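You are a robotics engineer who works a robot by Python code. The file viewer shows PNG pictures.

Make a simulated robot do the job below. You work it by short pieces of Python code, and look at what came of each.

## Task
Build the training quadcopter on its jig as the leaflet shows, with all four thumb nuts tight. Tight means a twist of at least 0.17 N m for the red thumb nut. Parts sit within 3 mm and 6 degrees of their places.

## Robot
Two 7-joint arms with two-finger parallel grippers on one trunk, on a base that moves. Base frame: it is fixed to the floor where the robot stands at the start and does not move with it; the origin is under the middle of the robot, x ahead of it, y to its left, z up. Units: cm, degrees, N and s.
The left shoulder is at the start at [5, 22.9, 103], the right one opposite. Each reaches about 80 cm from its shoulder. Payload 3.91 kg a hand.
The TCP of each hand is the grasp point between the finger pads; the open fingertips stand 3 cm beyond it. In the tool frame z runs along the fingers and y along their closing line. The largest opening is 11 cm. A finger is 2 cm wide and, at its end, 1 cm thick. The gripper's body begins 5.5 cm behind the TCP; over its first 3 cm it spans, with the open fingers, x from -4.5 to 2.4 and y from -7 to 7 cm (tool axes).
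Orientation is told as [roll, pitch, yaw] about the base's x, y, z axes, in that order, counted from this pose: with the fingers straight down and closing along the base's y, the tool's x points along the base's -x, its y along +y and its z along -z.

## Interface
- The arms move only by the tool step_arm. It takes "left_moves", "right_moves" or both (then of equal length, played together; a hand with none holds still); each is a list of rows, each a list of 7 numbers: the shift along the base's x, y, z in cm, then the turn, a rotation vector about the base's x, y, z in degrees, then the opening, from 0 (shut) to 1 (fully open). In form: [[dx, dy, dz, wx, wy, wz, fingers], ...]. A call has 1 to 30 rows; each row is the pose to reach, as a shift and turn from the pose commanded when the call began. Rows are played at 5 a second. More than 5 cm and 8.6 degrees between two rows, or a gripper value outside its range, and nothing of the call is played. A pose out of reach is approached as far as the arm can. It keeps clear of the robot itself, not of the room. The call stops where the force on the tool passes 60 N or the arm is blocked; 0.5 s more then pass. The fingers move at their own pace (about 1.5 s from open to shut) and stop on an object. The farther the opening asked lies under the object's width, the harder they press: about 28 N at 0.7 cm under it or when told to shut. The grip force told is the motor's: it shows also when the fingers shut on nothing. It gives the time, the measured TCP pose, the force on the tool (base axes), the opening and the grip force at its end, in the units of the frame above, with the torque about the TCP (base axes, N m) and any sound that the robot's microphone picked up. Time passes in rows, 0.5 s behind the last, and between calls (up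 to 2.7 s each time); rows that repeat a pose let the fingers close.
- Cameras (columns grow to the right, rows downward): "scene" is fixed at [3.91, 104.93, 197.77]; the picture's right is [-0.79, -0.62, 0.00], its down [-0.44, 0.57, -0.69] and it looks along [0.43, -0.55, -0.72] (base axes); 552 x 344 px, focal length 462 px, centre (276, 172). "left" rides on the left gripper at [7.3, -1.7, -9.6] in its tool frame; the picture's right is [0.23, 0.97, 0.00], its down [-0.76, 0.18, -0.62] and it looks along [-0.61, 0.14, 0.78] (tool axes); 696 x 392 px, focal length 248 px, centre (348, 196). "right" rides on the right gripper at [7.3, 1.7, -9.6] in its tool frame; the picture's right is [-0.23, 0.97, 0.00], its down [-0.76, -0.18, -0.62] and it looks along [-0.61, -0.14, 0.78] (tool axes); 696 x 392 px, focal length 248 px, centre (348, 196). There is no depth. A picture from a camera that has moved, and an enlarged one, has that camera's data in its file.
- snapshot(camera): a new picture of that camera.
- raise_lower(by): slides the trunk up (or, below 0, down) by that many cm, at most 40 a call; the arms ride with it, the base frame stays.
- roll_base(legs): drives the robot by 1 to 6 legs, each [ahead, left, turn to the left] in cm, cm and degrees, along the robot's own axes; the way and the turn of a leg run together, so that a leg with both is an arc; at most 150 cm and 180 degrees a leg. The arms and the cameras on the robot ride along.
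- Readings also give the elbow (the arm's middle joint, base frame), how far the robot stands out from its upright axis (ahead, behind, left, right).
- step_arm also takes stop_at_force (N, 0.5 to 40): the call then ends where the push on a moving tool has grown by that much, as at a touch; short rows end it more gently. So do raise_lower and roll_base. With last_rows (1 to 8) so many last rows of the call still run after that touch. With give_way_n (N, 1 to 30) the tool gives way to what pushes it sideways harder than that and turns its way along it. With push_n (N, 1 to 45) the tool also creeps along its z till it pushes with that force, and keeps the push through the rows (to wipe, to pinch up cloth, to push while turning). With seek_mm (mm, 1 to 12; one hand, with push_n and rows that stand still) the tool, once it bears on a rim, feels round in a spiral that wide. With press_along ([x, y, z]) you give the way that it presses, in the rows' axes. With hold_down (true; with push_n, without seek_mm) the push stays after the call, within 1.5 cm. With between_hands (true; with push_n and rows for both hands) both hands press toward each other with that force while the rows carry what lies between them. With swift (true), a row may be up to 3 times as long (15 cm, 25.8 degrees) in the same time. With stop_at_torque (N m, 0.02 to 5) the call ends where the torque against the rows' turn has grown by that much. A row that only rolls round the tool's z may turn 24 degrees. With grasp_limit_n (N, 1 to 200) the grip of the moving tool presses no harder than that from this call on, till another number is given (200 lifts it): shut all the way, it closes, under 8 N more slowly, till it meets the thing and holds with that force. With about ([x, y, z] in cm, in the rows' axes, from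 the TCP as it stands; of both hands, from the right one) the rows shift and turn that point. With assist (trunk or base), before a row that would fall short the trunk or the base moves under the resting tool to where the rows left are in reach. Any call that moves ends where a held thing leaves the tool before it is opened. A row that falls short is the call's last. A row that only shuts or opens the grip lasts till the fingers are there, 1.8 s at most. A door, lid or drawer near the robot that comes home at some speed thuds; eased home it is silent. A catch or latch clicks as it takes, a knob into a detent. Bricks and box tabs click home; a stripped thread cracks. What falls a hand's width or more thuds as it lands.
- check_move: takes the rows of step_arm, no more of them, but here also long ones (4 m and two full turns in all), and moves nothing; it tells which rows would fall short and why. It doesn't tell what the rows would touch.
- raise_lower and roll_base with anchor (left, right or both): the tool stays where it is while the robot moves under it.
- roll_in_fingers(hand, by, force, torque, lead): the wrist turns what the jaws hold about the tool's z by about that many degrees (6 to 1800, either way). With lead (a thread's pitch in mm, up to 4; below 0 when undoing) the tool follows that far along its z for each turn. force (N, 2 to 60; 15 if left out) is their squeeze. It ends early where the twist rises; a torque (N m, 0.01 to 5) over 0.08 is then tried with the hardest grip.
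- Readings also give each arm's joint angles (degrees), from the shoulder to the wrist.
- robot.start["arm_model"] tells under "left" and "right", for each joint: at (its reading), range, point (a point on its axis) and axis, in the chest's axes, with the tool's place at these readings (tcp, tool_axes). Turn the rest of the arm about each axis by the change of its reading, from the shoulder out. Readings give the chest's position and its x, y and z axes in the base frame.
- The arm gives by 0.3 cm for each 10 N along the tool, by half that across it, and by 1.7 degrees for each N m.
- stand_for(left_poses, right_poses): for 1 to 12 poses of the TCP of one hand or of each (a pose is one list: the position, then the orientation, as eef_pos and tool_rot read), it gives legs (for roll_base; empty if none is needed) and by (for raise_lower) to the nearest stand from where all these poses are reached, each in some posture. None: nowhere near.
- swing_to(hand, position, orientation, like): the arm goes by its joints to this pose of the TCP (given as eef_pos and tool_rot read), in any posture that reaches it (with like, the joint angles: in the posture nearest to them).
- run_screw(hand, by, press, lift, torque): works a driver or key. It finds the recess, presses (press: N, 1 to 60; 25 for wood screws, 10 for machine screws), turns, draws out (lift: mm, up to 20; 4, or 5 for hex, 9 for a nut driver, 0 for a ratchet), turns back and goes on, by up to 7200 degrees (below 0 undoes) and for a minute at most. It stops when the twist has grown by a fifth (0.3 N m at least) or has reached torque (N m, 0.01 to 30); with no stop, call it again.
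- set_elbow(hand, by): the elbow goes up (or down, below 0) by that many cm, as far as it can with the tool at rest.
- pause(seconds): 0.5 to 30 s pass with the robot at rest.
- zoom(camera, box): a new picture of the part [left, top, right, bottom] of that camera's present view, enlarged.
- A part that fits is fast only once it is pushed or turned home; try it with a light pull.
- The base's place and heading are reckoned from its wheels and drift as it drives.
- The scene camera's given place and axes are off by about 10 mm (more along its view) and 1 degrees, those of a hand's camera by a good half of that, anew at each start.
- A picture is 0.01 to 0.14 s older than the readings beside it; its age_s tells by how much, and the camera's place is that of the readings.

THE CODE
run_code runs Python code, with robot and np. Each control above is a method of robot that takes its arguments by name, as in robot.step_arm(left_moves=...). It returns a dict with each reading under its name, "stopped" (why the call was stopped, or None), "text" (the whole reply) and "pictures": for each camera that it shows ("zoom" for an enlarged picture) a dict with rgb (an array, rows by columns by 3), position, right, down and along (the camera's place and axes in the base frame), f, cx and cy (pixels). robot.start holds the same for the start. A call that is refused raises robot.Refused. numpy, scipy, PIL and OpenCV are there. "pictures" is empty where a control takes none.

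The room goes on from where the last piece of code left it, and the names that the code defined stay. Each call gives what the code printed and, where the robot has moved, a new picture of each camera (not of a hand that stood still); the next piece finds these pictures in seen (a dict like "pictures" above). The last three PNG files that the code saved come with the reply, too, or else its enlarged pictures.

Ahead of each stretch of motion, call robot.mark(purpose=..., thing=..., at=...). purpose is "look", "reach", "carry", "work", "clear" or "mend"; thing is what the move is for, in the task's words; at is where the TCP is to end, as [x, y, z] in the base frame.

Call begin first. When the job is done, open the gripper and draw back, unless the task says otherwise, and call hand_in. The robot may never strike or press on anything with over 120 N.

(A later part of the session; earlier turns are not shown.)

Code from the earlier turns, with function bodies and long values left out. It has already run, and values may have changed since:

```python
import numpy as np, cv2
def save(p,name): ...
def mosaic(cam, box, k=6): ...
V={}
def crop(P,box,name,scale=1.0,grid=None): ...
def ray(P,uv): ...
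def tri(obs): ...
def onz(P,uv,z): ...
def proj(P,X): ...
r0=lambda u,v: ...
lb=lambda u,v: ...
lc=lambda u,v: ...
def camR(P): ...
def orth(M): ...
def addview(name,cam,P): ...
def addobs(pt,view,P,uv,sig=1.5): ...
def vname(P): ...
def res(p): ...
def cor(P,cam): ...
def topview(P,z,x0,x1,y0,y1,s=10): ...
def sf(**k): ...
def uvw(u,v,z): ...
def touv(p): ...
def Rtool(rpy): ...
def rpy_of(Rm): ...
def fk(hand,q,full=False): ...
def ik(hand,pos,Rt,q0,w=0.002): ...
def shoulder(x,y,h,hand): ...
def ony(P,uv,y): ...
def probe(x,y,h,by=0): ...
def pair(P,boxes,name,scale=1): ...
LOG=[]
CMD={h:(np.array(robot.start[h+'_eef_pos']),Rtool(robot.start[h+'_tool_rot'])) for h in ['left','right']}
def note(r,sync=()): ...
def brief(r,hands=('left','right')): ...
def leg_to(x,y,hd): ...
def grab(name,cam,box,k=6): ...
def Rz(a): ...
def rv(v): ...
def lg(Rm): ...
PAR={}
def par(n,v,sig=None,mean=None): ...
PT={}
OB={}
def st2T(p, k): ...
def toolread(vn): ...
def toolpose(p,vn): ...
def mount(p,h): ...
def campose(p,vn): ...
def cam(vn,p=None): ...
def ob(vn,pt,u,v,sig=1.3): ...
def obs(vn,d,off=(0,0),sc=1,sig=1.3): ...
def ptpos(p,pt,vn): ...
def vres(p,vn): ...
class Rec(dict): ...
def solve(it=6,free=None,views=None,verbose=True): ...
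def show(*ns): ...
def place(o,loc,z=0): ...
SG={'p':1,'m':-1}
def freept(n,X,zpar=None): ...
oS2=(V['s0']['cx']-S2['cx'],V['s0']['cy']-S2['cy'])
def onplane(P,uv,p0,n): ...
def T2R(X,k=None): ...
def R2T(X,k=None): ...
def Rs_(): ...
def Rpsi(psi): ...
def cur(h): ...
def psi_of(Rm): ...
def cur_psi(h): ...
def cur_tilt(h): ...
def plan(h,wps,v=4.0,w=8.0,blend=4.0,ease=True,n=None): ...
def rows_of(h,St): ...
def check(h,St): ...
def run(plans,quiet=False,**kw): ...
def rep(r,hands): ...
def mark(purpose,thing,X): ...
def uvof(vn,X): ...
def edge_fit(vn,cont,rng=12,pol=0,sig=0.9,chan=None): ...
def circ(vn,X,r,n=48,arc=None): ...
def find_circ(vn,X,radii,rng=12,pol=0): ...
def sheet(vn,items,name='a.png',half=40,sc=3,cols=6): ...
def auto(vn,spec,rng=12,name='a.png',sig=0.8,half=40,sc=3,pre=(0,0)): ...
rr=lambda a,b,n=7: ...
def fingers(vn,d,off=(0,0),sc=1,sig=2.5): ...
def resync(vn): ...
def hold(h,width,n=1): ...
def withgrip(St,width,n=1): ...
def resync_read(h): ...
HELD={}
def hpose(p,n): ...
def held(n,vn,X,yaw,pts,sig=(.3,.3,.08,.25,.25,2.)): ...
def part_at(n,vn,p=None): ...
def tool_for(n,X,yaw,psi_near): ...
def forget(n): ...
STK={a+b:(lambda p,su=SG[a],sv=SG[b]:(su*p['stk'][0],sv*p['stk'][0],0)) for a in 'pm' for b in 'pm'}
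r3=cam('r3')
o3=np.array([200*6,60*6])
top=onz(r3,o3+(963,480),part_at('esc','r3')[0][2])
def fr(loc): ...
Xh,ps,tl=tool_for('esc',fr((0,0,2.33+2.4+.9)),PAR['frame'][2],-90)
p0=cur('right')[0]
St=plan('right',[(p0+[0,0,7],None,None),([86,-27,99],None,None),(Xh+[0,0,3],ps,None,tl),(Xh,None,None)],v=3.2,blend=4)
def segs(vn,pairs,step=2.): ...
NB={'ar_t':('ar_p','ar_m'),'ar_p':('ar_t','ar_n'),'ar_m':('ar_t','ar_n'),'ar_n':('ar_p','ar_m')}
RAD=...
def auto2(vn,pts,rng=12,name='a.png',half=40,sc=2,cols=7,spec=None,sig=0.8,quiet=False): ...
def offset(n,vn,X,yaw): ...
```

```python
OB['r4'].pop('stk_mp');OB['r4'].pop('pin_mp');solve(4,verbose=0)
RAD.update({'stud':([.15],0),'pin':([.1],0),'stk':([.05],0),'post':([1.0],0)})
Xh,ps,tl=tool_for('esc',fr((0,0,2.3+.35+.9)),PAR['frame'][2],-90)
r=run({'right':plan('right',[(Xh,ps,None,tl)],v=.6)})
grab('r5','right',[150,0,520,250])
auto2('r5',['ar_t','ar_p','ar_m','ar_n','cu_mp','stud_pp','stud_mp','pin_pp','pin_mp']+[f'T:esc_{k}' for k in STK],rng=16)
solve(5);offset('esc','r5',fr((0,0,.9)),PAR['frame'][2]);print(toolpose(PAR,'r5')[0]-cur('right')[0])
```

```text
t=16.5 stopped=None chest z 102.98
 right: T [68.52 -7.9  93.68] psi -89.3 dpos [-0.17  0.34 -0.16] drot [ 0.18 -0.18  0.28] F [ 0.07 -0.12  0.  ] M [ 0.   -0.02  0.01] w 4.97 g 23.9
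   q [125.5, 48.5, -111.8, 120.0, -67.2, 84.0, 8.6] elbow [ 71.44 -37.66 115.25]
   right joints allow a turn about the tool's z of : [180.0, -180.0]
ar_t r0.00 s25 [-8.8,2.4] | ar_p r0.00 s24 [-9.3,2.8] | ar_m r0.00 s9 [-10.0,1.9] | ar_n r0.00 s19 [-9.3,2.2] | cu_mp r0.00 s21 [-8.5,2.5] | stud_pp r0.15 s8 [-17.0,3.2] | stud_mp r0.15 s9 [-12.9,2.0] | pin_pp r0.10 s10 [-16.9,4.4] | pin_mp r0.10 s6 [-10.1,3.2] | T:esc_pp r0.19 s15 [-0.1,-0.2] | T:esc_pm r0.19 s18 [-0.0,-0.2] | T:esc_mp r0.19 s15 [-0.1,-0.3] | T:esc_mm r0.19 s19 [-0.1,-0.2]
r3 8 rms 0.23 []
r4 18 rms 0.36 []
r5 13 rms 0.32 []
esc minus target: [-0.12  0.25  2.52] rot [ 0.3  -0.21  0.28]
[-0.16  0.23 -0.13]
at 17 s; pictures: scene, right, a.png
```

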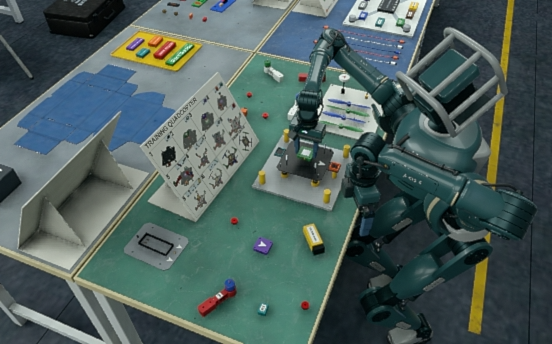

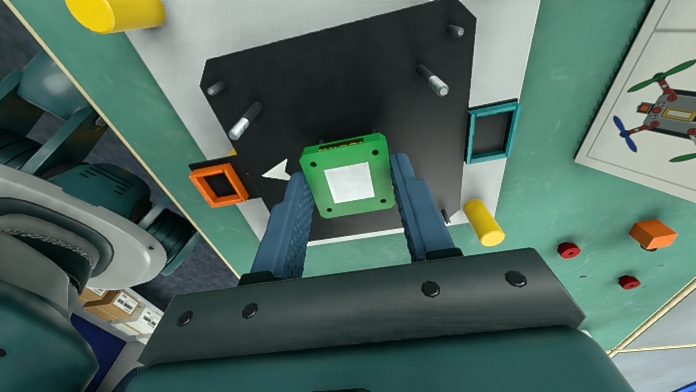

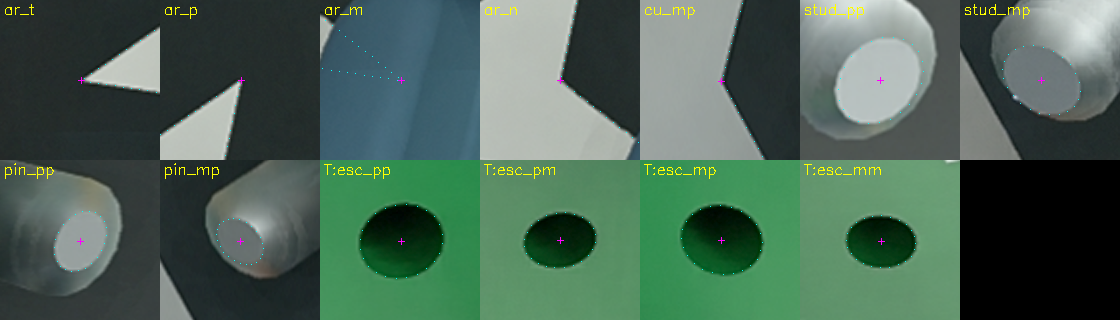

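```python
OB['r5'].pop('ar_m')
def servo_wp(n,vn,X,yaw,gain=1.0,rot=True):
    """commanded pose that brings held part n to X,yaw, from its measured pose in view vn"""
    h=V[vn]['cam'];t,Rt=toolpose(PAR,vn);a,B=hpose(PAR,n);pc,Rc=cur(h)
    Rw=Rz(yaw)@B.T
    if not rot: Rw=Rz(lg(Rw@Rt.T)[2])@Rt
    tw=np.asarray(X,float)-Rw@a
    Rn=rv(lg(Rw@Rt.T)*gain)@Rc;ps=psi_of(Rn);ps+=360*np.round((cur_psi(h)-ps)/360)
    return (pc+(tw-t)*[gain,gain,1],ps,None,lg(Rn@Rpsi(ps).T)[:2])
r=run({'right':plan('right',[servo_wp('esc','r5',fr((0,0,2.3+.15+.9)),PAR['frame'][2])],n=2)})
grab('r6','right',[150,0,520,250])
auto2('r6',['ar_t','ar_p','ar_n','cu_mp','stud_pp','stud_mp','pin_pp','pin_mp']+[f'T:esc_{k}' for k in STK],rng=20)
solve(5);offset('esc','r6',fr((0,0,.9)),PAR['frame'][2]);print(toolpose(PAR,'r6')[0]-cur('right')[0])
```

```text
t=17.3 stopped=None chest z 102.98
 right: T [68.8  -8.24 93.82] psi -89.8 dpos [-0.03  0.23  0.05] drot [-0.22  0.    0.16] F [-0.52 -0.79 -0.6 ] M [-0.01 -0.01  0.03] w 4.97 g 23.9
   q [125.5, 48.7, -112.0, 119.5, -66.9, 84.8, 8.3] elbow [ 71.76 -37.98 115.22]
   right joints allow a turn about the tool's z of : [180.0, -180.0]
ar_t r0.00 s27 [-5.1,9.3] | ar_p r0.00 s26 [-4.3,8.8] | ar_n r0.00 s25 [-4.5,8.7] | cu_mp r0.00 s21 [-7.6,7.1] | stud_pp r0.15 s11 [-0.6,7.4] | stud_mp r0.15 s7 [-8.0,9.5] | pin_pp r0.10 s11 [-0.3,5.2] | pin_mp r0.10 s7 [-8.9,8.0] | T:esc_pp r0.19 s15 [-0.0,-0.1] | T:esc_pm r0.19 s18 [-0.0,-0.2] | T:esc_mp r0.19 s16 [-0.1,-0.1] | T:esc_mm r0.19 s18 [-0.1,-0.1]
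r4 18 rms 0.34 []
r5 12 rms 0.27 []
r6 12 rms 0.30 []
esc minus target: [ 0.15 -0.06  2.54] rot [-0.4   0.16 -0.25]
[-0.01  0.19 -0.01]
at 17 s; pictures: scene, right, a.png
```

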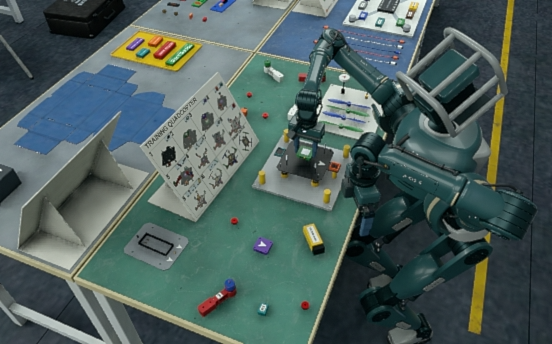

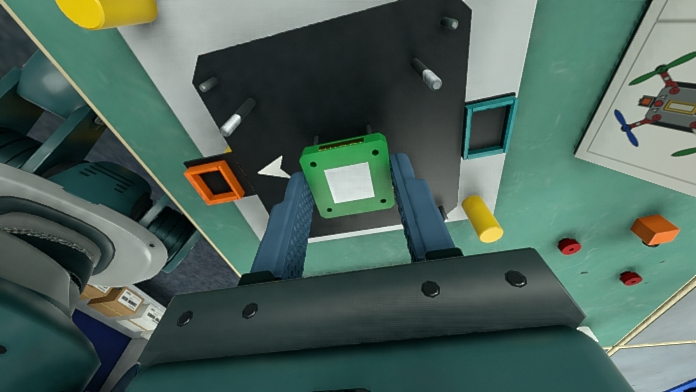

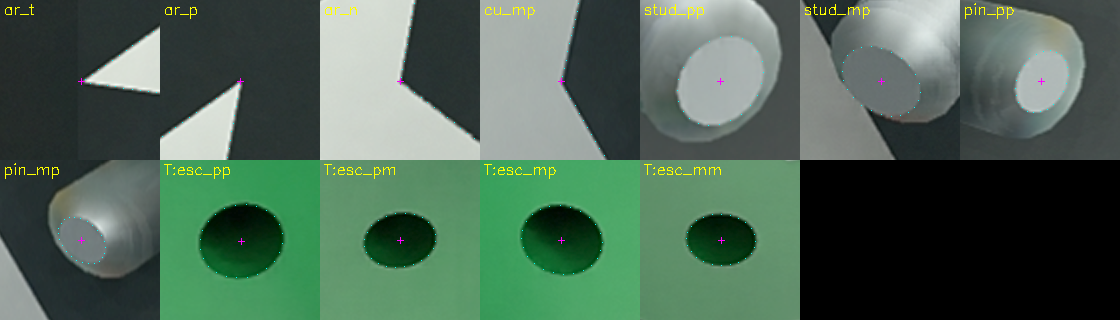

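```python
r=note(robot.pause(seconds=1.0));rep(r,['right'])
grab('r7','right',[150,0,520,250])
auto2('r7',['ar_t','ar_p','ar_n','cu_mp','stud_pp','stud_mp','pin_pp','pin_mp']+[f'T:esc_{k}' for k in STK],rng=20,name=None)
solve(5);offset('esc','r7',fr((0,0,.9)),PAR['frame'][2]);print(toolpose(PAR,'r7')[0]-cur('right')[0],lg(toolpose(PAR,'r7')[1]@cur('right')[1].T))
```

```text
t=18.3 stopped=None chest z 102.98
 right: T [68.77 -8.21 93.83] psi -89.9 dpos [-0.04  0.25  0.06] drot [-0.02 -0.09  0.06] F [-0.15 -0.58  0.2 ] M [ 0.    0.   -0.01] w 4.97 g 24.3
   q [125.5, 48.7, -112.0, 119.5, -66.9, 84.7, 8.3] elbow [ 71.73 -37.98 115.22]
   left_mean force : [-0.14, -0.18, 0.39]
   right_mean force : [0.05, 0.14, 0.14]
ar_t r0.00 s25 [-3.7,6.0] | ar_p r0.00 s25 [-3.0,5.7] | ar_n r0.00 s23 [-3.1,5.6] | cu_mp r0.00 s20 [-5.5,3.8] | stud_pp r0.15 s11 [1.5,6.8] | stud_mp r0.15 s8 [-5.5,6.7] | pin_pp r0.10 s11 [2.1,4.1] | pin_mp r0.10 s6 [-5.9,4.8] | T:esc_pp r0.19 s15 [-0.0,-0.1] | T:esc_pm r0.19 s18 [-0.0,-0.1] | T:esc_mp r0.19 s15 [-0.1,-0.1] | T:esc_mm r0.19 s18 [-0.0,-0.1]
r5 12 rms 0.27 []
r6 12 rms 0.26 []
r7 12 rms 0.20 []
esc minus target: [ 0.14 -0.03  2.54] rot [-0.35  0.15 -0.24]
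[-0.02  0.21  0.02] [-0.1  -0.05  0.05]
at 18 s; pictures: scene, 497_zoom.png, 498_zoom.png, 499_zoom.png
```

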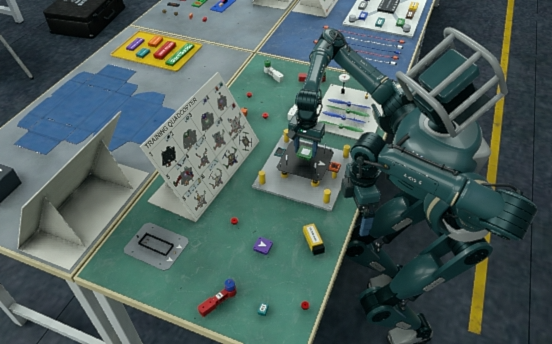

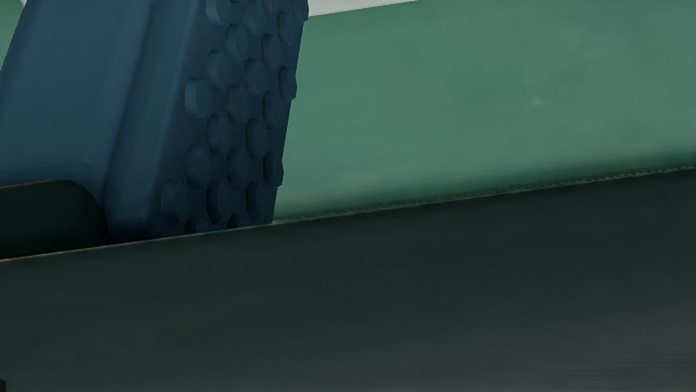

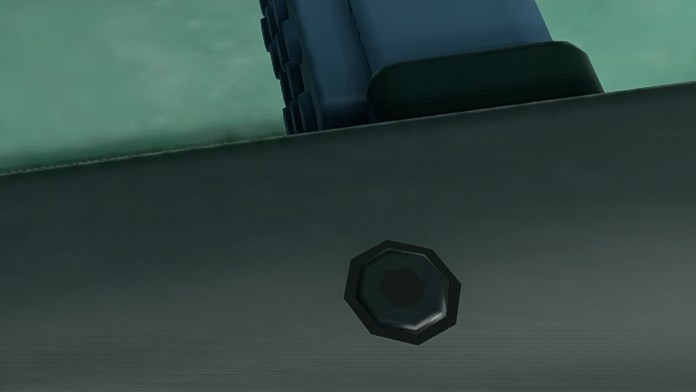

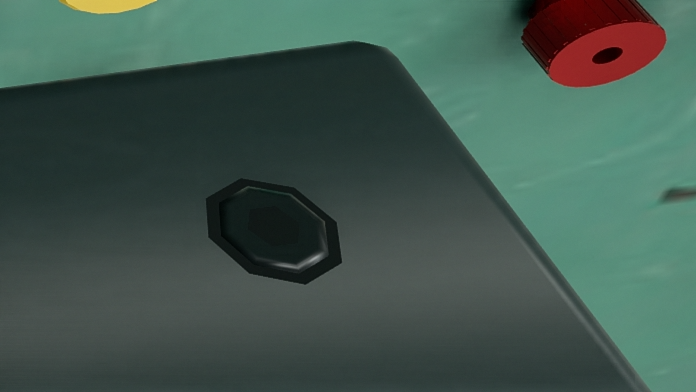

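```python
def blank(): save(np.zeros((8,8,3),np.uint8),'z.png')
wp=servo_wp('esc','r7',fr((0,0,2.3+.2+.9)),PAR['frame'][2])
def down_rows(h,wp,zs):
    s_=plan(h,[wp],n=1)[-1];return np.array([s_-np.r_[0,0,z,0,0,0,0] for z in zs])
mark('carry','green board (step 2)',wp[0]-[0,0,2.5])
r=run({'right':down_rows('right',wp,[0,.1,.25,.4,.6,.9,1.3,1.7,2.0,2.25,2.4,2.5,2.6])},stop_at_force=6)
grab('r8','right',[150,0,520,250])
auto2('r8',['ar_t','ar_p','cu_mp','stud_pp','stud_mp','pin_pp','pin_mp']+[f'T:esc_{k}' for k in STK],rng=20)
solve(5);offset('esc','r8',fr((0,0,.9)),PAR['frame'][2]);print(toolpose(PAR,'r8')[0]-cur('right')[0])
```

```text
t=21.2 stopped=None chest z 103.11
 right: T [68.64 -8.25 91.29] psi -90.0 dpos [-0.01  0.18  0.16] drot [ 0.13 -0.14 -0.28] F [0.21 1.6  2.3 ] M [-0.02  0.1   0.02] w 4.97 g 23.7
   q [123.6, 49.2, -114.5, 121.7, -70.5, 80.8, 9.5] elbow [ 72.04 -37.73 114.14]
   right joints allow a turn about the tool's z of : [170.0, -180.0]
ar_t r0.00 s26 [2.2,1.2] | ar_p r0.00 s26 [2.6,1.2] | cu_mp r0.00 s21 [4.4,-0.2] | stud_pp r0.15 s11 [7.8,2.2] | stud_mp r0.15 s8 [5.0,-0.3] | pin_pp r0.10 s9 [7.5,2.2] | pin_mp r0.10 s8 [3.4,-0.9] | T:esc_pp r0.19 s7 [-0.3,-0.8] | T:esc_pm r0.19 s10 [-0.1,-0.3] | T:esc_mp r0.19 s9 [-0.0,-0.5] | T:esc_mm r0.19 s10 [-0.1,-0.2]
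r6 12 rms 0.22 []
r7 12 rms 0.17 []
r8 11 rms 0.38 []
esc minus target: [ 0.02 -0.06 -0.02] rot [ 0.29 -0.07 -0.19]
[-0.    0.13  0.11]
at 21 s; pictures: scene, right, a.png
```

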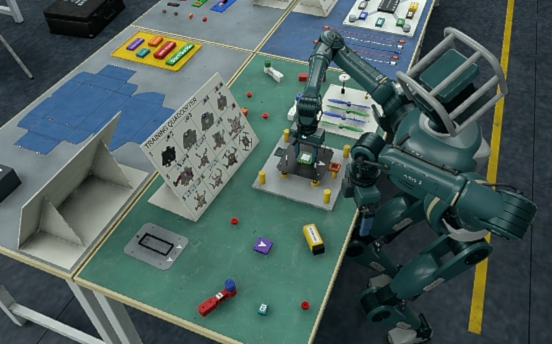

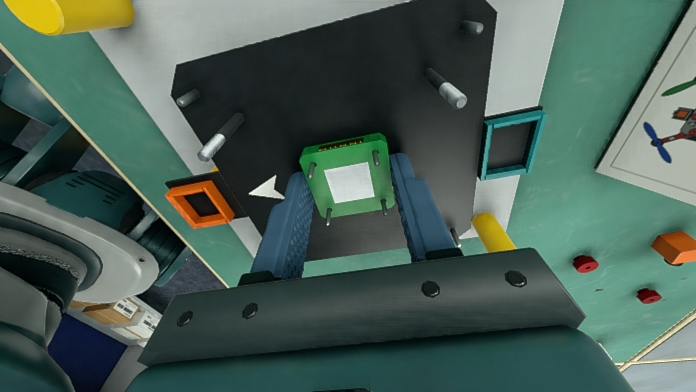

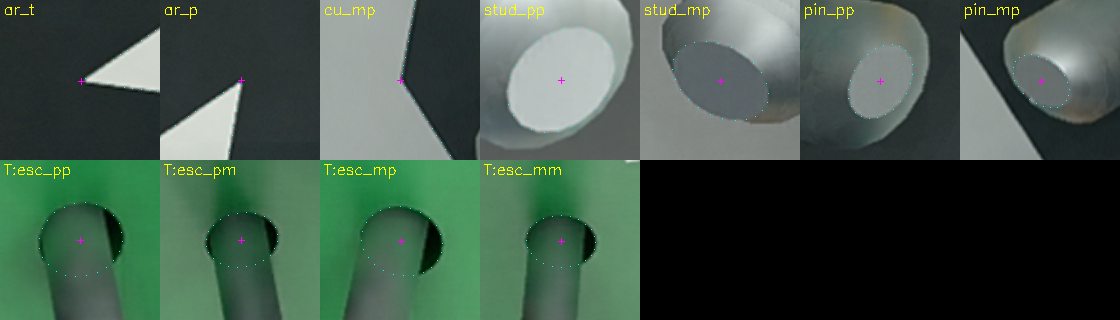

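```python
grab('r8b','right',[140,90,696,320])
crop(V['r8b'],[100,450,700,880],'a.png',2)
crop(V['r8b'],[1980,60,2480,600],'b.png',2)
crop(V['r4'],[560,820,1000,1180],'c.png',2.5)
```

```text
at 21 s; pictures: a.png, b.png, c.png
```

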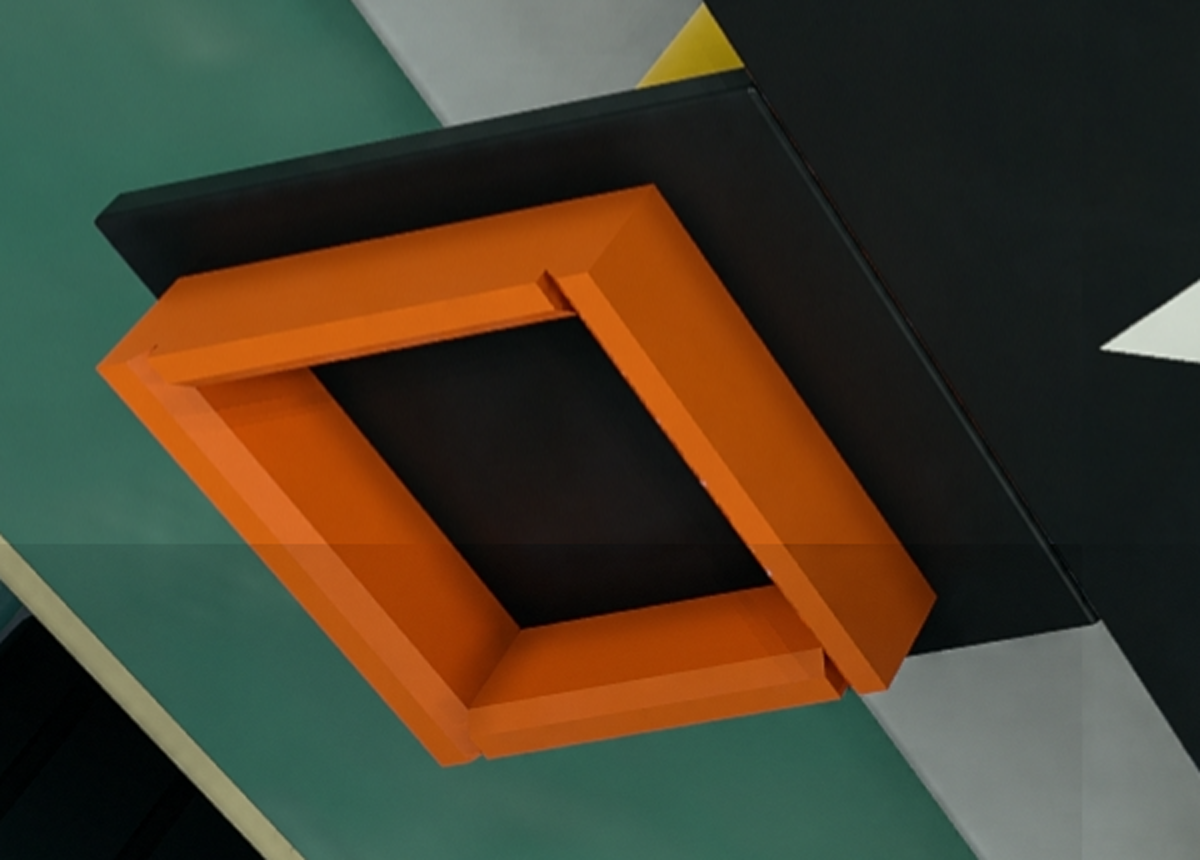

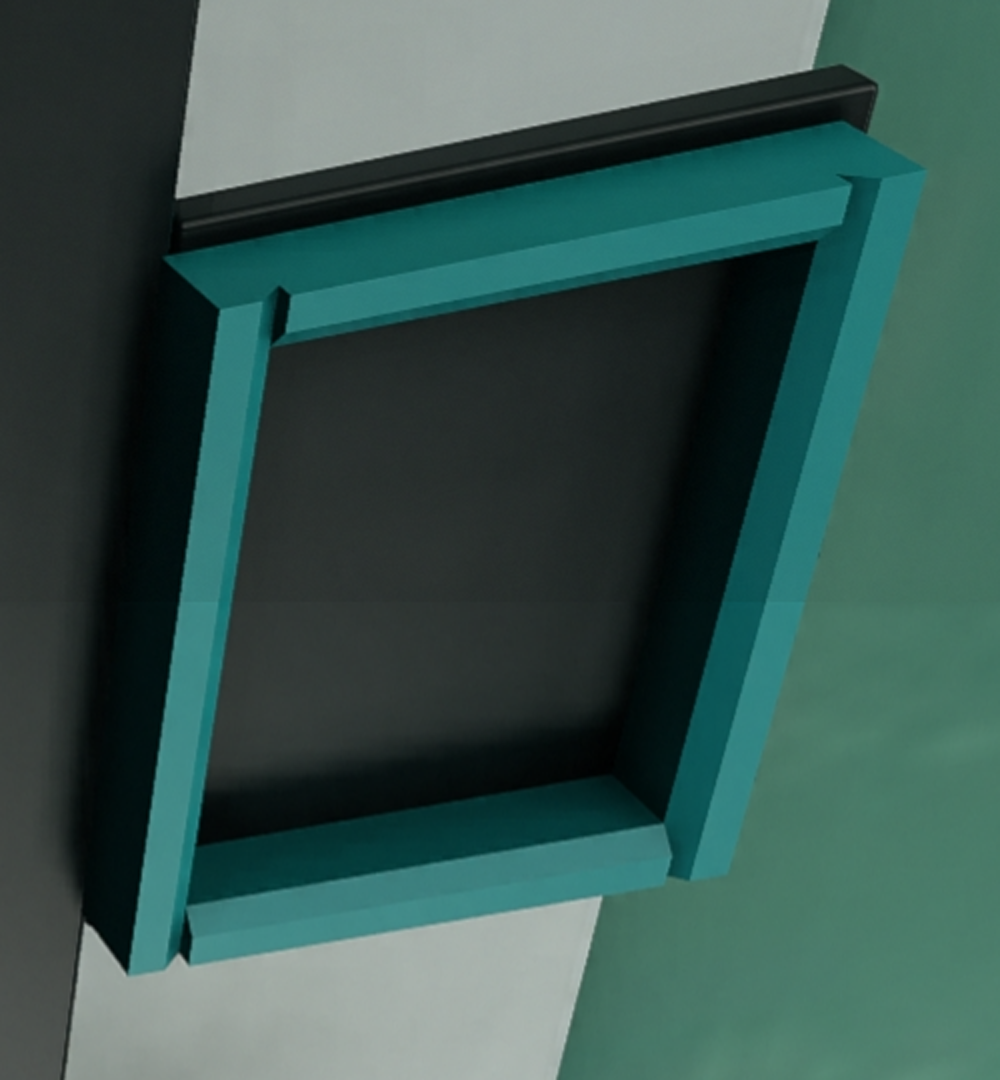

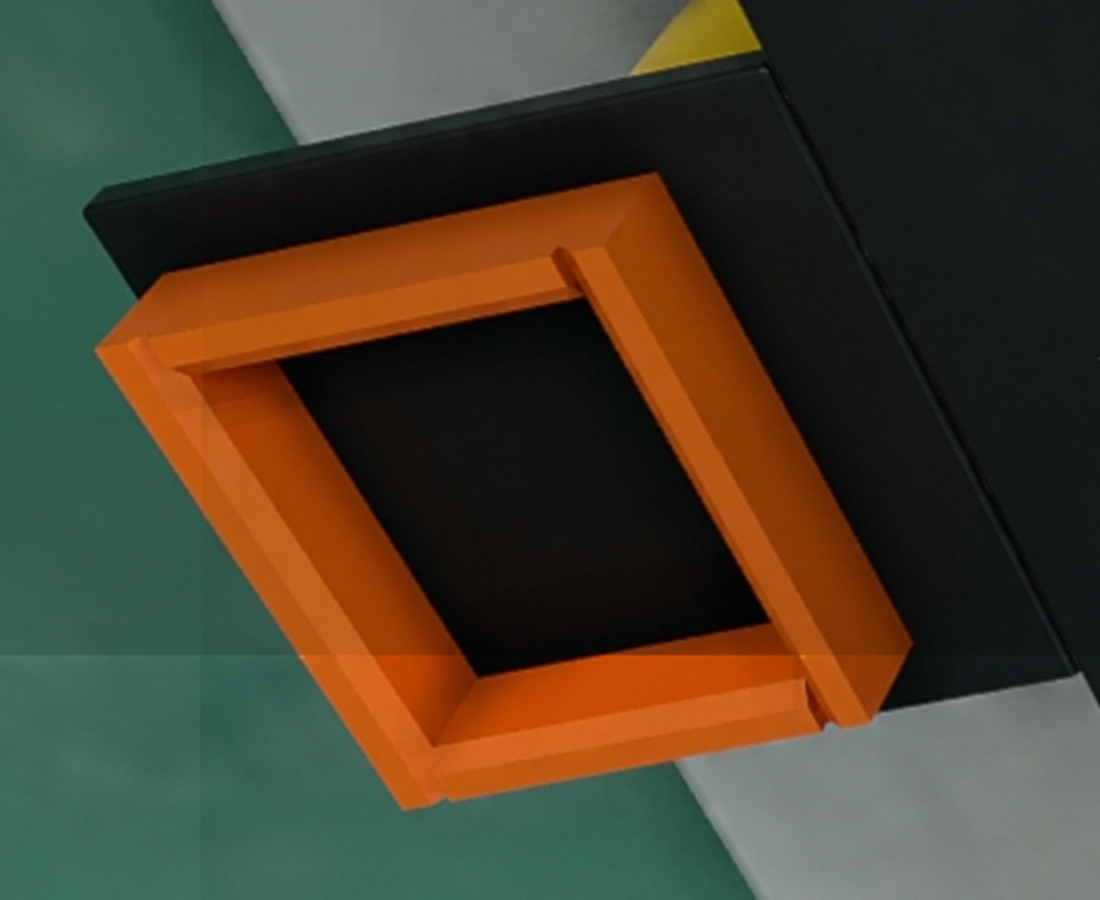

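```python
par('pko',[-10.2,1.5,1.5,.8,.35]);par('pkt',[9.5,1.5,2.,.5,.35])
for n in ('pko','pkt'):
  for a in 'pm':
    for b in 'pm':
        su,sv=SG[a],SG[b]
        PT[f'{n}t_{a}{b}']=lambda p,n=n,su=su,sv=sv:place(p['frame'],(p[n][0]+su*p[n][1],sv*p[n][2],p[n][3]),p['fz'][0])
        PT[f'{n}b_{a}{b}']=lambda p,n=n,su=su,sv=sv:place(p['frame'],(p[n][0]+su*p[n][1],sv*p[n][2],0),p['fz'][0])
        PT[f'{n}i_{a}{b}']=lambda p,n=n,su=su,sv=sv:place(p['frame'],(p[n][0]+su*(p[n][1]-p[n][4]),sv*(p[n][2]-p[n][4]),0),p['fz'][0])
obs('r8',dict(pkot_mp=(95,368),pkot_pp=(588,272),pkot_pm=(887,691),pkot_mm=(444,767),pkob_mp=(180,277),pkob_pp=(655,184),pkob_pm=(935,598),pkoi_mm=(521,628)),(40,990),2)
obs('r8',dict(pktt_mp=(219,308),pktt_pp=(925,168),pktt_pm=(729,875),pktt_mm=(128,975),pktb_mp=(164,257),pktb_pp=(843,120),pkti_pm=(612,775)),(1920,600),2)
obs('r4',dict(pkot_mp=(95,350),pkot_pp=(604,247),pkot_pm=(871,723),pkot_mm=(404,810),pkob_mp=(162,273),pkob_pp=(657,172),pkob_pm=(913,645),pkoi_mm=(479,678)),(560,820),2.5)
solve(6);show('pko','pkt','frame','fz','fc','z_fc','cal_left')
s0=cam('s0');r1=cam('r1')
cc=np.array([onz(r1,(uv[0]/1.2,uv[1]/1.2+250),PAR['z_tab'][0]+2.8) for uv in [(1079,1040),(1160,1050),(1172,1111),(1096,1098)]]);print(cc,cc.mean(0))
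def chestT():
    r=LOG[-1];return R2T(r['chest position']),Rs_()@orth(np.array(r['chest axes']).T)
def ikT(h,X,psi,q0):
    c,Rc=chestT();q,e=ik(h,Rc.T@(np.asarray(X,float)-c),Rc.T@Rpsi(psi),np.array(q0,float))
    return q,round(e,2),c+Rc@fk(h,q,True)[2][3]
f=PAR['fc']
for q0 in ([115,60,115,65,80,86,150],[115,60,115,65,80,-86,150],[115,60,115,65,-100,-86,0],[115,60,115,65,-100,86,0],[115,60,-65,65,100,-86,0]):
    print(q0,'\n  ',ikT('left',[f[0],f[1],92],f[2],q0),'\n  ',ikT('left',fr((0,0,7)),0,q0))
q0=LOG[-1]['left_joint angles'];print(ikT('left',[f[0],f[1],92],f[2],q0),ikT('left',fr((0,0,7)),0,q0))
```

```text
r6 12 rms 0.23 []
r7 12 rms 0.18 []
r8 26 rms 0.39 []
pko [-10.297, 1.449, 1.552, 0.793, 0.319] +- [0.015, 0.005, 0.005, 0.01, 0.014]
pkt [9.407, 1.45, 1.852, 0.586, 0.3] +- [0.014, 0.005, 0.006, 0.013, 0.015]
frame [68.614, -8.392, 0.299] +- [0.066, 0.059, 0.084]
fz [87.962] +- [0.046]
fc [69.575, 26.289, -1.896] +- [0.08, 0.067, 0.306]
z_fc [83.134] +- [0.056]
cal_left [-0.339, 0.483, -0.32, 0.47, 0.228, -0.127] +- [0.026, 0.029, 0.052, 0.09, 0.072, 0.067]
[[100.62 -29.71  84.77]
 [100.2  -27.61  84.77]
 [102.5  -27.46  84.77]
 [102.75 -29.47  84.77]] [101.52 -28.57  84.77]
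[115, 60, 115, 65, 80, 86, 150] 
   (array([112.77, -22.  , 146.  ,  34.85,  40.6 ,  89.3 , 145.33]), np.float64(4.88), array([ 47.8 ,  15.08, 112.86])) 
   (array([104.79, -22.  , 146.  ,   3.  ,  60.69, 111.58, 171.  ]), np.float64(26.35), array([ 48.71,  15.68, 108.94]))
[115, 60, 115, 65, 80, -86, 150] 
   (array([  81.24,   11.6 ,  -55.66,   63.01,   65.81, -114.  ,    8.32]), np.float64(0.0), array([41.94, 29.41, 99.55])) 
   (array([  91.42,  -22.  ,  -69.21,   64.96,   82.38, -108.86,   52.59]), np.float64(0.01), array([ 49.73,  13.03, 104.52]))
[115, 60, 115, 65, -100, -86, 0] 
   (array([ 112.79,  -22.  ,  146.  ,   34.87, -139.39,  -89.31,  -34.67]), np.float64(4.88), array([ 47.8 ,  15.08, 112.87])) 
   (array([ 105.14,  -22.  ,  146.  ,    3.  , -118.73, -112.09,   -6.13]), np.float64(26.31), array([ 48.68,  15.66, 109.12]))
[115, 60, 115, 65, -100, 86, 0] 
   (array([112.77, -22.  , 146.  ,  34.85,  40.6 ,  89.3 , 145.33]), np.float64(4.88), array([ 47.8 ,  15.08, 112.86])) 
   (array([104.79, -22.  , 146.  ,   3.  ,  60.69, 111.58, 171.  ]), np.float64(26.35), array([ 48.71,  15.68, 108.94]))
[115, 60, -65, 65, 100, -86, 0] 
   (array([ 97.12,  16.81, -87.11,  63.  ,  93.86, -97.5 ,  11.37]), np.float64(0.0), array([ 40.18,  31.17, 106.96])) 
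   (array([106.21, -19.08, -87.  ,  64.94, 104.9 , -94.29,  51.63]), np.float64(0.0), array([ 48.55,  13.84, 111.21]))
(array([-65.  , 146.  ,  68.75,  89.19, 110.18, -75.71,  15.09]), np.float64(8.37), array([ 30.8 ,  35.46, 113.76])) (array([-65.  , 146.  ,  84.34, 121.65, 110.55, -64.07,  52.99]), np.float64(23.65), array([ 30.72,  35.29, 114.27]))
at 21 s; pictures: none, as the robot has not moved
```

```python
p0=cur('right')[0]
mark('clear','green board (step 2)',p0+[0,0,6])
r=run({'right':np.vstack([hold('right',6.2,1)])},quiet=True)
CAMP=np.array([101.5,-28.55,98.-360+0])
St=plan('right',[(p0+[0,0,7.5],None,None,(0,0)),([80,-24,100],-175,5),([94,-32,97],-250,4.2),([101.5,-28.55,95],-262,None),([101.5,-28.55,91.5],None,None)],v=3.5,w=8.3,blend=4)
print(len(St),check('right',St))
mark('reach','orange camera (step 4)',[101.5,-28.55,86.1])
r=run({'right':St})
grab('r9','right',[240,40,470,230]);save(V['r9'],'a.png')
```

```text
26 every row is in reach
t=27.3 stopped=None chest z 103.08
 right: T [101.82 -28.25  91.57] psi 98.1 dpos [0.32 0.3  0.07] drot [-0.03  0.2   0.14] F [-0.49 -0.29  1.2 ] M [-0.01 -0.02  0.03] w 4.18 g 0.0
   q [112.0, 50.7, -122.2, 43.0, -69.8, 90.4, 103.8] elbow [ 73.06 -37.59 110.11]
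   right joints allow a turn about the tool's z of : [70.0, -270.0]
at 27 s; pictures: scene, right, a.png
```

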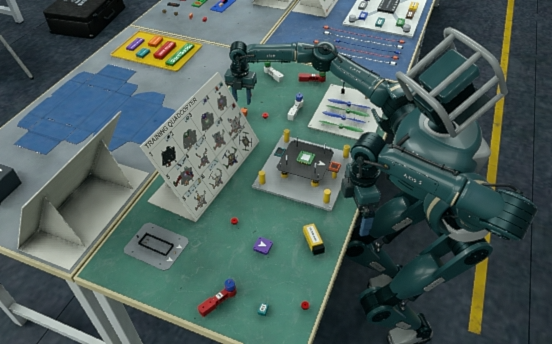

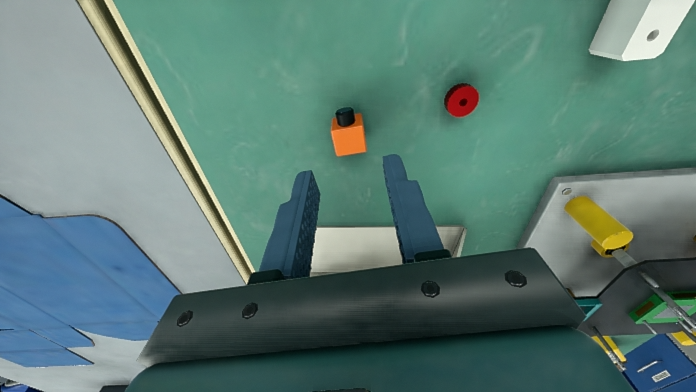

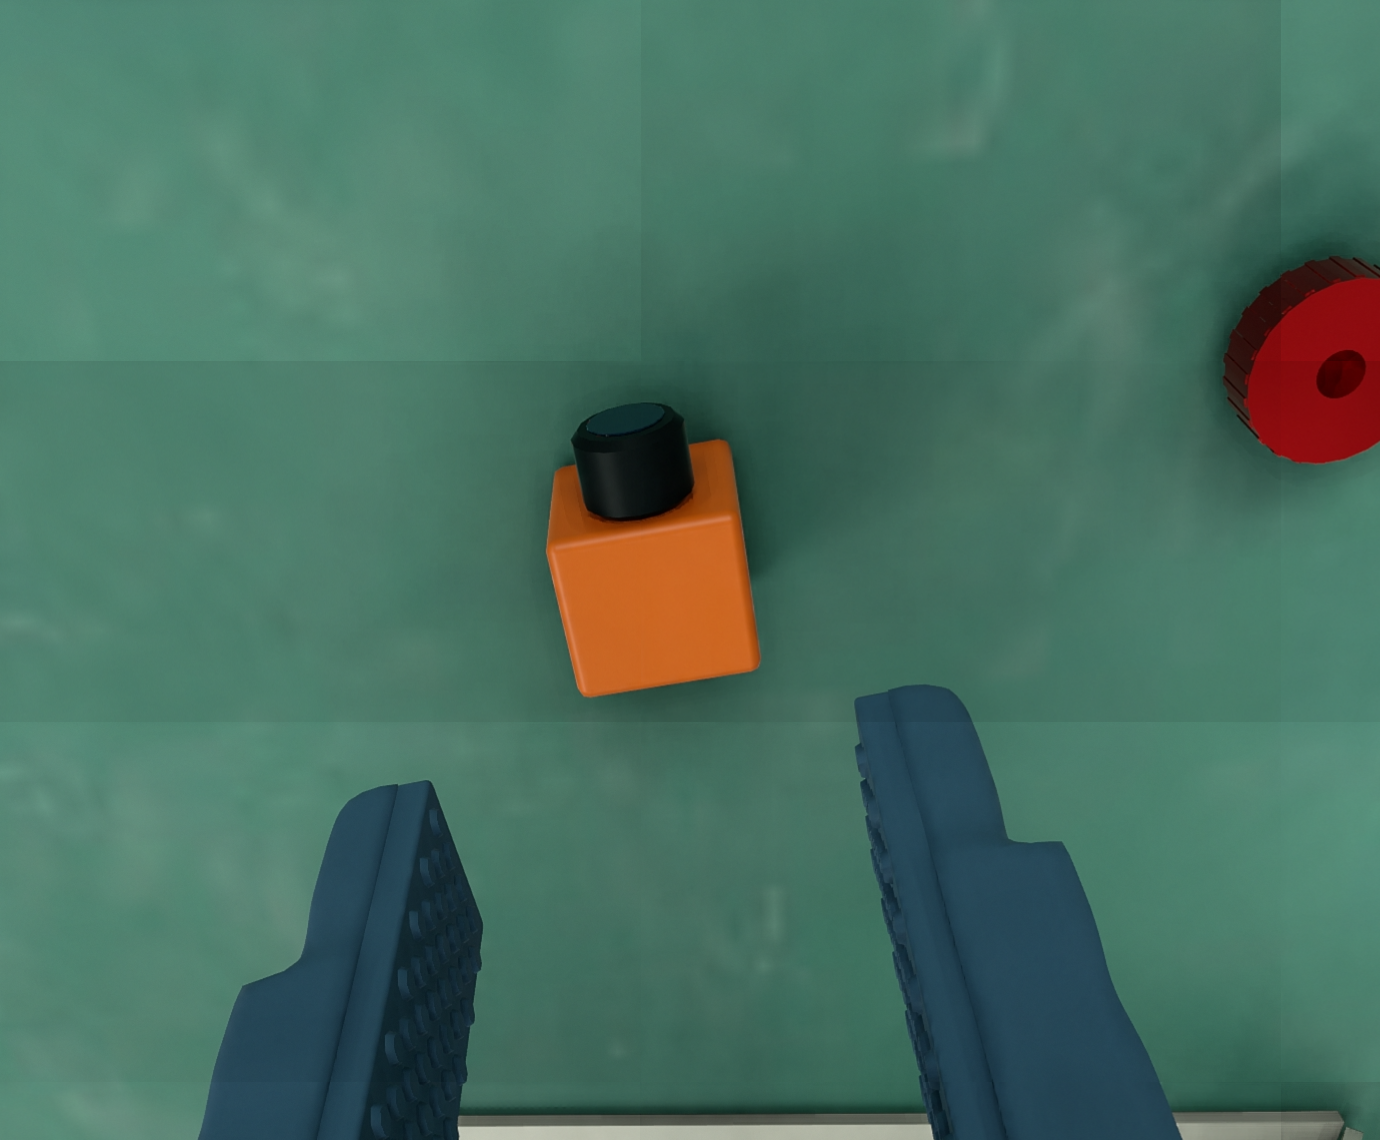

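```python
def boxpts(n,dim):
    d={}
    for a in 'pm':
        for b in 'pm':
            d[f't{a}{b}']=lambda p,su=SG[a],sv=SG[b]:(su*p[dim][0],sv*p[dim][1],p[dim][2])
            d[f'b{a}{b}']=lambda p,su=SG[a],sv=SG[b]:(su*p[dim][0],sv*p[dim][1],0)
    return d
def ontable(n,pose,pts):
    par(n,pose)
    for k,f in pts.items(): PT[f'{n}_{k}']=lambda p,f=f:place(p[n],f(p) if callable(f) else f,p['z_tab'][0])
par('camd',[1.1,1.2,2.8],[.05,.05,.2]);CAMB=boxpts('ocam','camd');ontable('ocam',[101.5,-28.5,-84],CAMB)
obs('r9',dict(ocam_tpp=(547,547),ocam_tpm=(738,516),ocam_tmm=(762,668),ocam_tmp=(582,699),ocam_bpp=(555,468),ocam_bpm=(729,437)),sig=2.5)
auto2('r9',['nutC'],rng=20,name=None);fingers('r9',{(1,-1):(430,780),(-1,-1):(483,924),(1,1):(855,699)})
obs('r1',dict(ocam_tpp=(1094,1099),ocam_tpm=(1077,1038),ocam_tmm=(1161,1049),ocam_tmp=(1173,1113),ocam_bmm=(1208,996),ocam_bpm=(1129,985),ocam_bmp=(1222,1056)),(0,250),1.2,2.5)
solve(6);show('ocam','camd','z_tab','v_r9')
t,Rt=toolpose(PAR,'r9');print(t-cur('right')[0],lg(Rt@cur('right')[1].T))
```

```text
nutC r0.29 s9 [1.5,8.3]
r7 12 rms 0.18 []
r8 26 rms 0.39 []
r9 10 rms 0.30 []
ocam [101.714, -28.73, -84.033] +- [0.082, 0.093, 0.481]
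camd [1.051, 1.172, 2.585] +- [0.014, 0.012, 0.051]
z_tab [81.967] +- [0.059]
v_r9 [0.026, -0.03, -0.002, -0.007, -0.019, 0.026] +- [0.035, 0.038, 0.043, 0.079, 0.077, 0.078]
[0.31 0.22 0.06] [-0.05  0.2   0.1 ]
at 27 s; pictures: none, as the robot has not moved
```

```python
def shiftcmd(h,d):
    CMD[h]=(CMD[h][0]+Rs_().T@np.asarray(d,float),CMD[h][1])
shiftcmd('right',[.12,.2,.03]);ZT=PAR['z_tab'][0];c=PAR['ocam'].copy()
St=plan('right',[([c[0],c[1],89.5],c[2]+180-360,None,(0,0)),([c[0],c[1],ZT+4.12],None,None)],v=1.2,blend=1)
r=run({'right':St},stop_at_force=6)
if not r['stopped']: r=run({'right':hold('right',1.5,2)})
grab('r10','right',[240,40,520,230]);save(V['r10'],'a.png')
```

```text
t=30.0 stopped=None chest z 103.08
 right: T [101.55 -28.63  86.06] psi 96.2 dpos [-0.16  0.1  -0.03] drot [-0.02  0.2   0.27] F [ 0.37  0.21 -0.2 ] M [-0.01 -0.03  0.01] w 4.18 g 0.0
   q [106.8, 53.1, -122.1, 46.8, -69.9, 83.9, 106.9] elbow [ 73.16 -38.53 107.5 ]
   right joints allow a turn about the tool's z of : [70.0, -280.0]
t=31.1 stopped=None chest z 103.08
 right: T [101.55 -28.63  86.07] psi 96.2 dpos [-0.16  0.1  -0.02] drot [-0.01  0.1   0.27] F [ 0.36 -0.2   0.9 ] M [-0.02 -0.    0.01] w 2.29 g 27.4
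   q [106.8, 53.1, -122.1, 46.8, -69.9, 83.9, 106.9] elbow [ 73.16 -38.53 107.5 ]
   left_mean force : [0.15, 0.26, -0.24]
   right_mean force : [0.12, -0.16, 0.15]
   right joints allow a turn about the tool's z of : [70.0, -280.0]
at 31 s; pictures: scene, right, a.png
```

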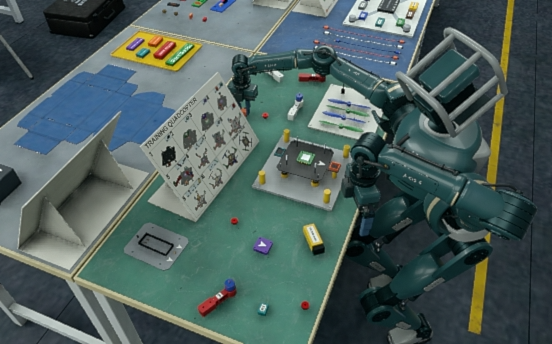

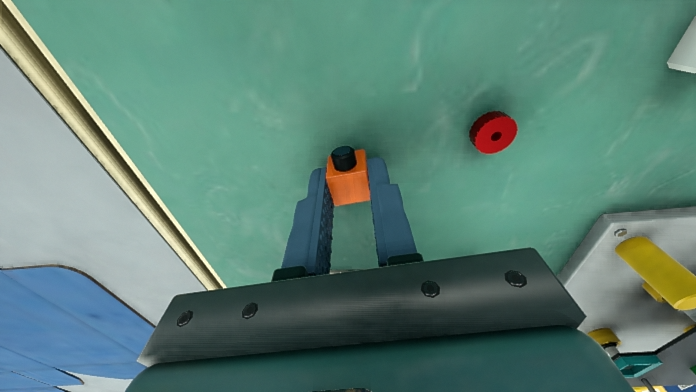

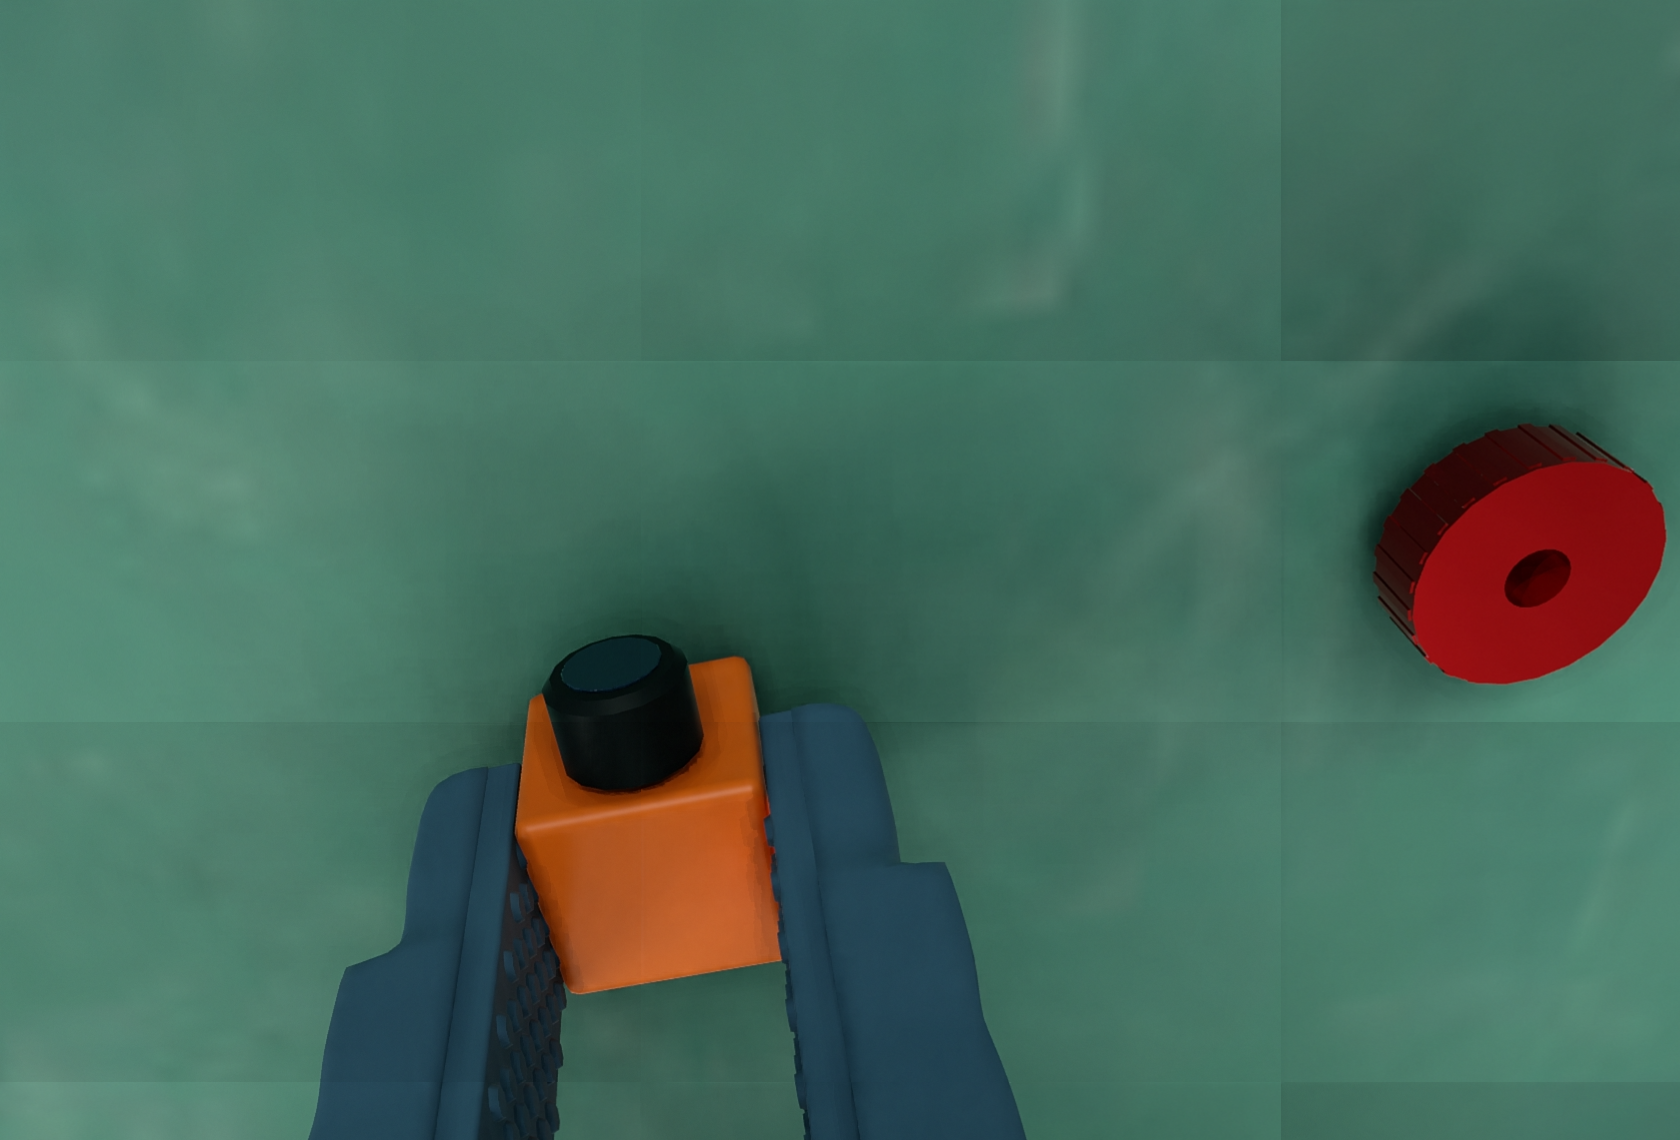

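```python
held('ocam','r10',np.r_[PAR['ocam'][:2],PAR['z_tab']],PAR['ocam'][2],CAMB,(.3,.3,.05,.3,.3,2))
obs('r10',{'T:ocam_tpp':(515,831),'T:ocam_tpm':(762,790),'T:ocam_tmp':(571,995),'T:ocam_bpp':(531,698),'T:ocam_bpm':(748,654)},sig=2.5)
auto2('r10',['nutC'],rng=20,name=None);solve(5);show('h_ocam','camd');print(hpose(PAR,'ocam')[0],lg(part_at('ocam','r10')[1]))
def ikS(h,st,X,psi,q0,cz=103):
    c=np.array([st[0],st[1],cz]);Rc=Rz(st[2]);q,e=ik(h,Rc.T@(np.asarray(X,float)-c),Rc.T@Rpsi(psi),np.array(q0,float))
    return q.round(0),round(float(e),2),(c+Rc@fk(h,q,True)[2][3]).round(0)
qL=[115,55,-110,100,70,-90,0]
s0=cam('s0');l0=cam('l0')
for uv in [(862,492),(915,490),(905,518),(856,520)]: print(onz(l0,(uv[0]/.8+2100,uv[1]/.8),PAR['P_rx'][2]))
show('P_rx','arm1','arm2','arm3','arm4')
th=np.array([onz(s0,np.array(oS2)+uv,ZT+.3) for uv in [(226,136),(387,203),(271,355),(106,281)]]);print(th,th.mean(0))
for st in [(27,12,-35),(27.2,8,-33)]:
    print(st)
    for n,X,ps in [('fc',(69.6,26.3,85.2),-2),('fc hi',(69.6,26.3,97),-2),('jig',(68.6,-8.4,93),0),('rx',(61.5,45,85.6),0),('rx90',(61.5,45,85.6),90),('rxp',(78,-8.4,92),0),('arm3',(75.6,50.3,86),63),('arm3p',(62.8,-14.2,92),45),('top',(100.1,37.5,85.3),3),('top hi',(100.1,37.5,95),3)]:
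        print('  ',n,*ikS('left',st,X,ps,qL))
    print('   cam',*ikS('right',st,(58.3,-8.4,92),0,[125,48,-112,110,-67,85,-100]))
```

```text
nutC r0.29 s10 [-0.3,7.5]
r8 26 rms 0.39 []
r9 10 rms 0.29 []
r10 6 rms 0.54 []
h_ocam [-0.102, 0.133, 0.013, -0.122, 0.038, 0.028] +- [0.036, 0.019, 0.047, 0.264, 0.282, 0.523]
camd [1.046, 1.171, 2.565] +- [0.012, 0.009, 0.034]
[0.04 0.02 4.09] [ -0.12   0.05 -84.05]
[60.54 44.19 83.62]
[60.55 46.2  83.62]
[61.9  46.38 83.62]
[61.9  44.5  83.62]
P_rx [61.21, 45.328, 83.62] +- [0.089, 0.08, 0.054]
arm1 [88.969, -60.08, 197.799] +- [0.117, 0.166, 1.193]
arm2 [97.415, -56.455, -29.595] +- [0.129, 0.156, 0.957]
arm3 [75.79, 51.604, 242.87] +- [0.101, 0.087, 0.272]
arm4 [83.55, -34.068, 270.694] +- [0.08, 0.072, 0.168]
[[104.39  32.72  82.27]
 [ 94.38  33.28  82.27]
 [ 94.95  43.3   82.27]
 [104.94  42.69  82.27]] [99.67 38.   82.27]
(27, 12, -35)
   fc [ 114.   99. -109.  138.   91.  -96.   73.] 0.0 [ 60.  55. 101.]
   fc hi [ 127.   92.  -96.  132.  111. -113.   78.] 0.0 [ 63.  53. 103.]
   jig [ 112.   24. -103.   94.  110.  -86.  101.] 0.0 [ 73.  21. 114.]
   rx [ 110.  146.  -90.  140.   88. -110.   29.] 0.4 [36. 57. 95.]
   rx90 [ 110.  146.  -90.  140.   88. -110.  119.] 0.4 [36. 57. 95.]
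   rxp [ 106.   25. -100.   77.  105.  -90.   85.] 0.0 [ 74.  21. 111.]
   arm3 [ 117.  124.  -97.  109.   80. -109.   82.] 0.0 [48. 58. 96.]
   arm3p [ 115.   11. -106.   88.  115.  -80.  152.] 0.0 [ 70.  15. 115.]
   top [ 102.   70. -107.   51.   97.  -88.   19.] 0.0 [ 71.  44. 105.]
   top hi [ 112.   66. -103.   46.   91. -101.   17.] 0.0 [ 71.  43. 108.]
   cam [ 114.   13. -101.  103.  -68.   80. -130.] 0.0 [ 38. -30. 115.]
(27.2, 8, -33)
   fc [ 113.  104. -107.  138.   90.  -98.   65.] 0.0 [ 56.  53. 100.]
   fc hi [ 104.   97.  -73.  131.  110. -114.   70.] 0.0 [ 59.  51. 103.]
   jig [ 114.   28. -104.  100.  111.  -85.  101.] 0.0 [ 73.  21. 114.]
   rx [ 113.  146.  -90.  134.   85. -113.   21.] 0.42 [35. 53. 93.]
   rx90 [ 113.  146.  -90.  134.   85. -113.  111.] 0.43 [35. 53. 93.]
   rxp [ 108.   30. -102.   84.  105.  -89.   85.] 0.0 [ 74.  21. 111.]
   arm3 [ 118.  123.  -97.  103.   79. -109.   75.] 0.0 [47. 54. 96.]
   arm3p [ 118.   14. -108.   96.  116.  -78.  152.] 0.0 [ 70.  14. 117.]
   top [ 100.   68. -105.   46.   97.  -88.   13.] 0.0 [ 70.  41. 105.]
   top hi [ 111.   64. -103.   40.   91. -101.   10.] 0.0 [ 71.  39. 108.]
   cam [ 115.   10. -100.  104.  -67.   79. -123.] 0.0 [ 41. -32. 116.]
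at 31 s; pictures: none, as the robot has not moved
```

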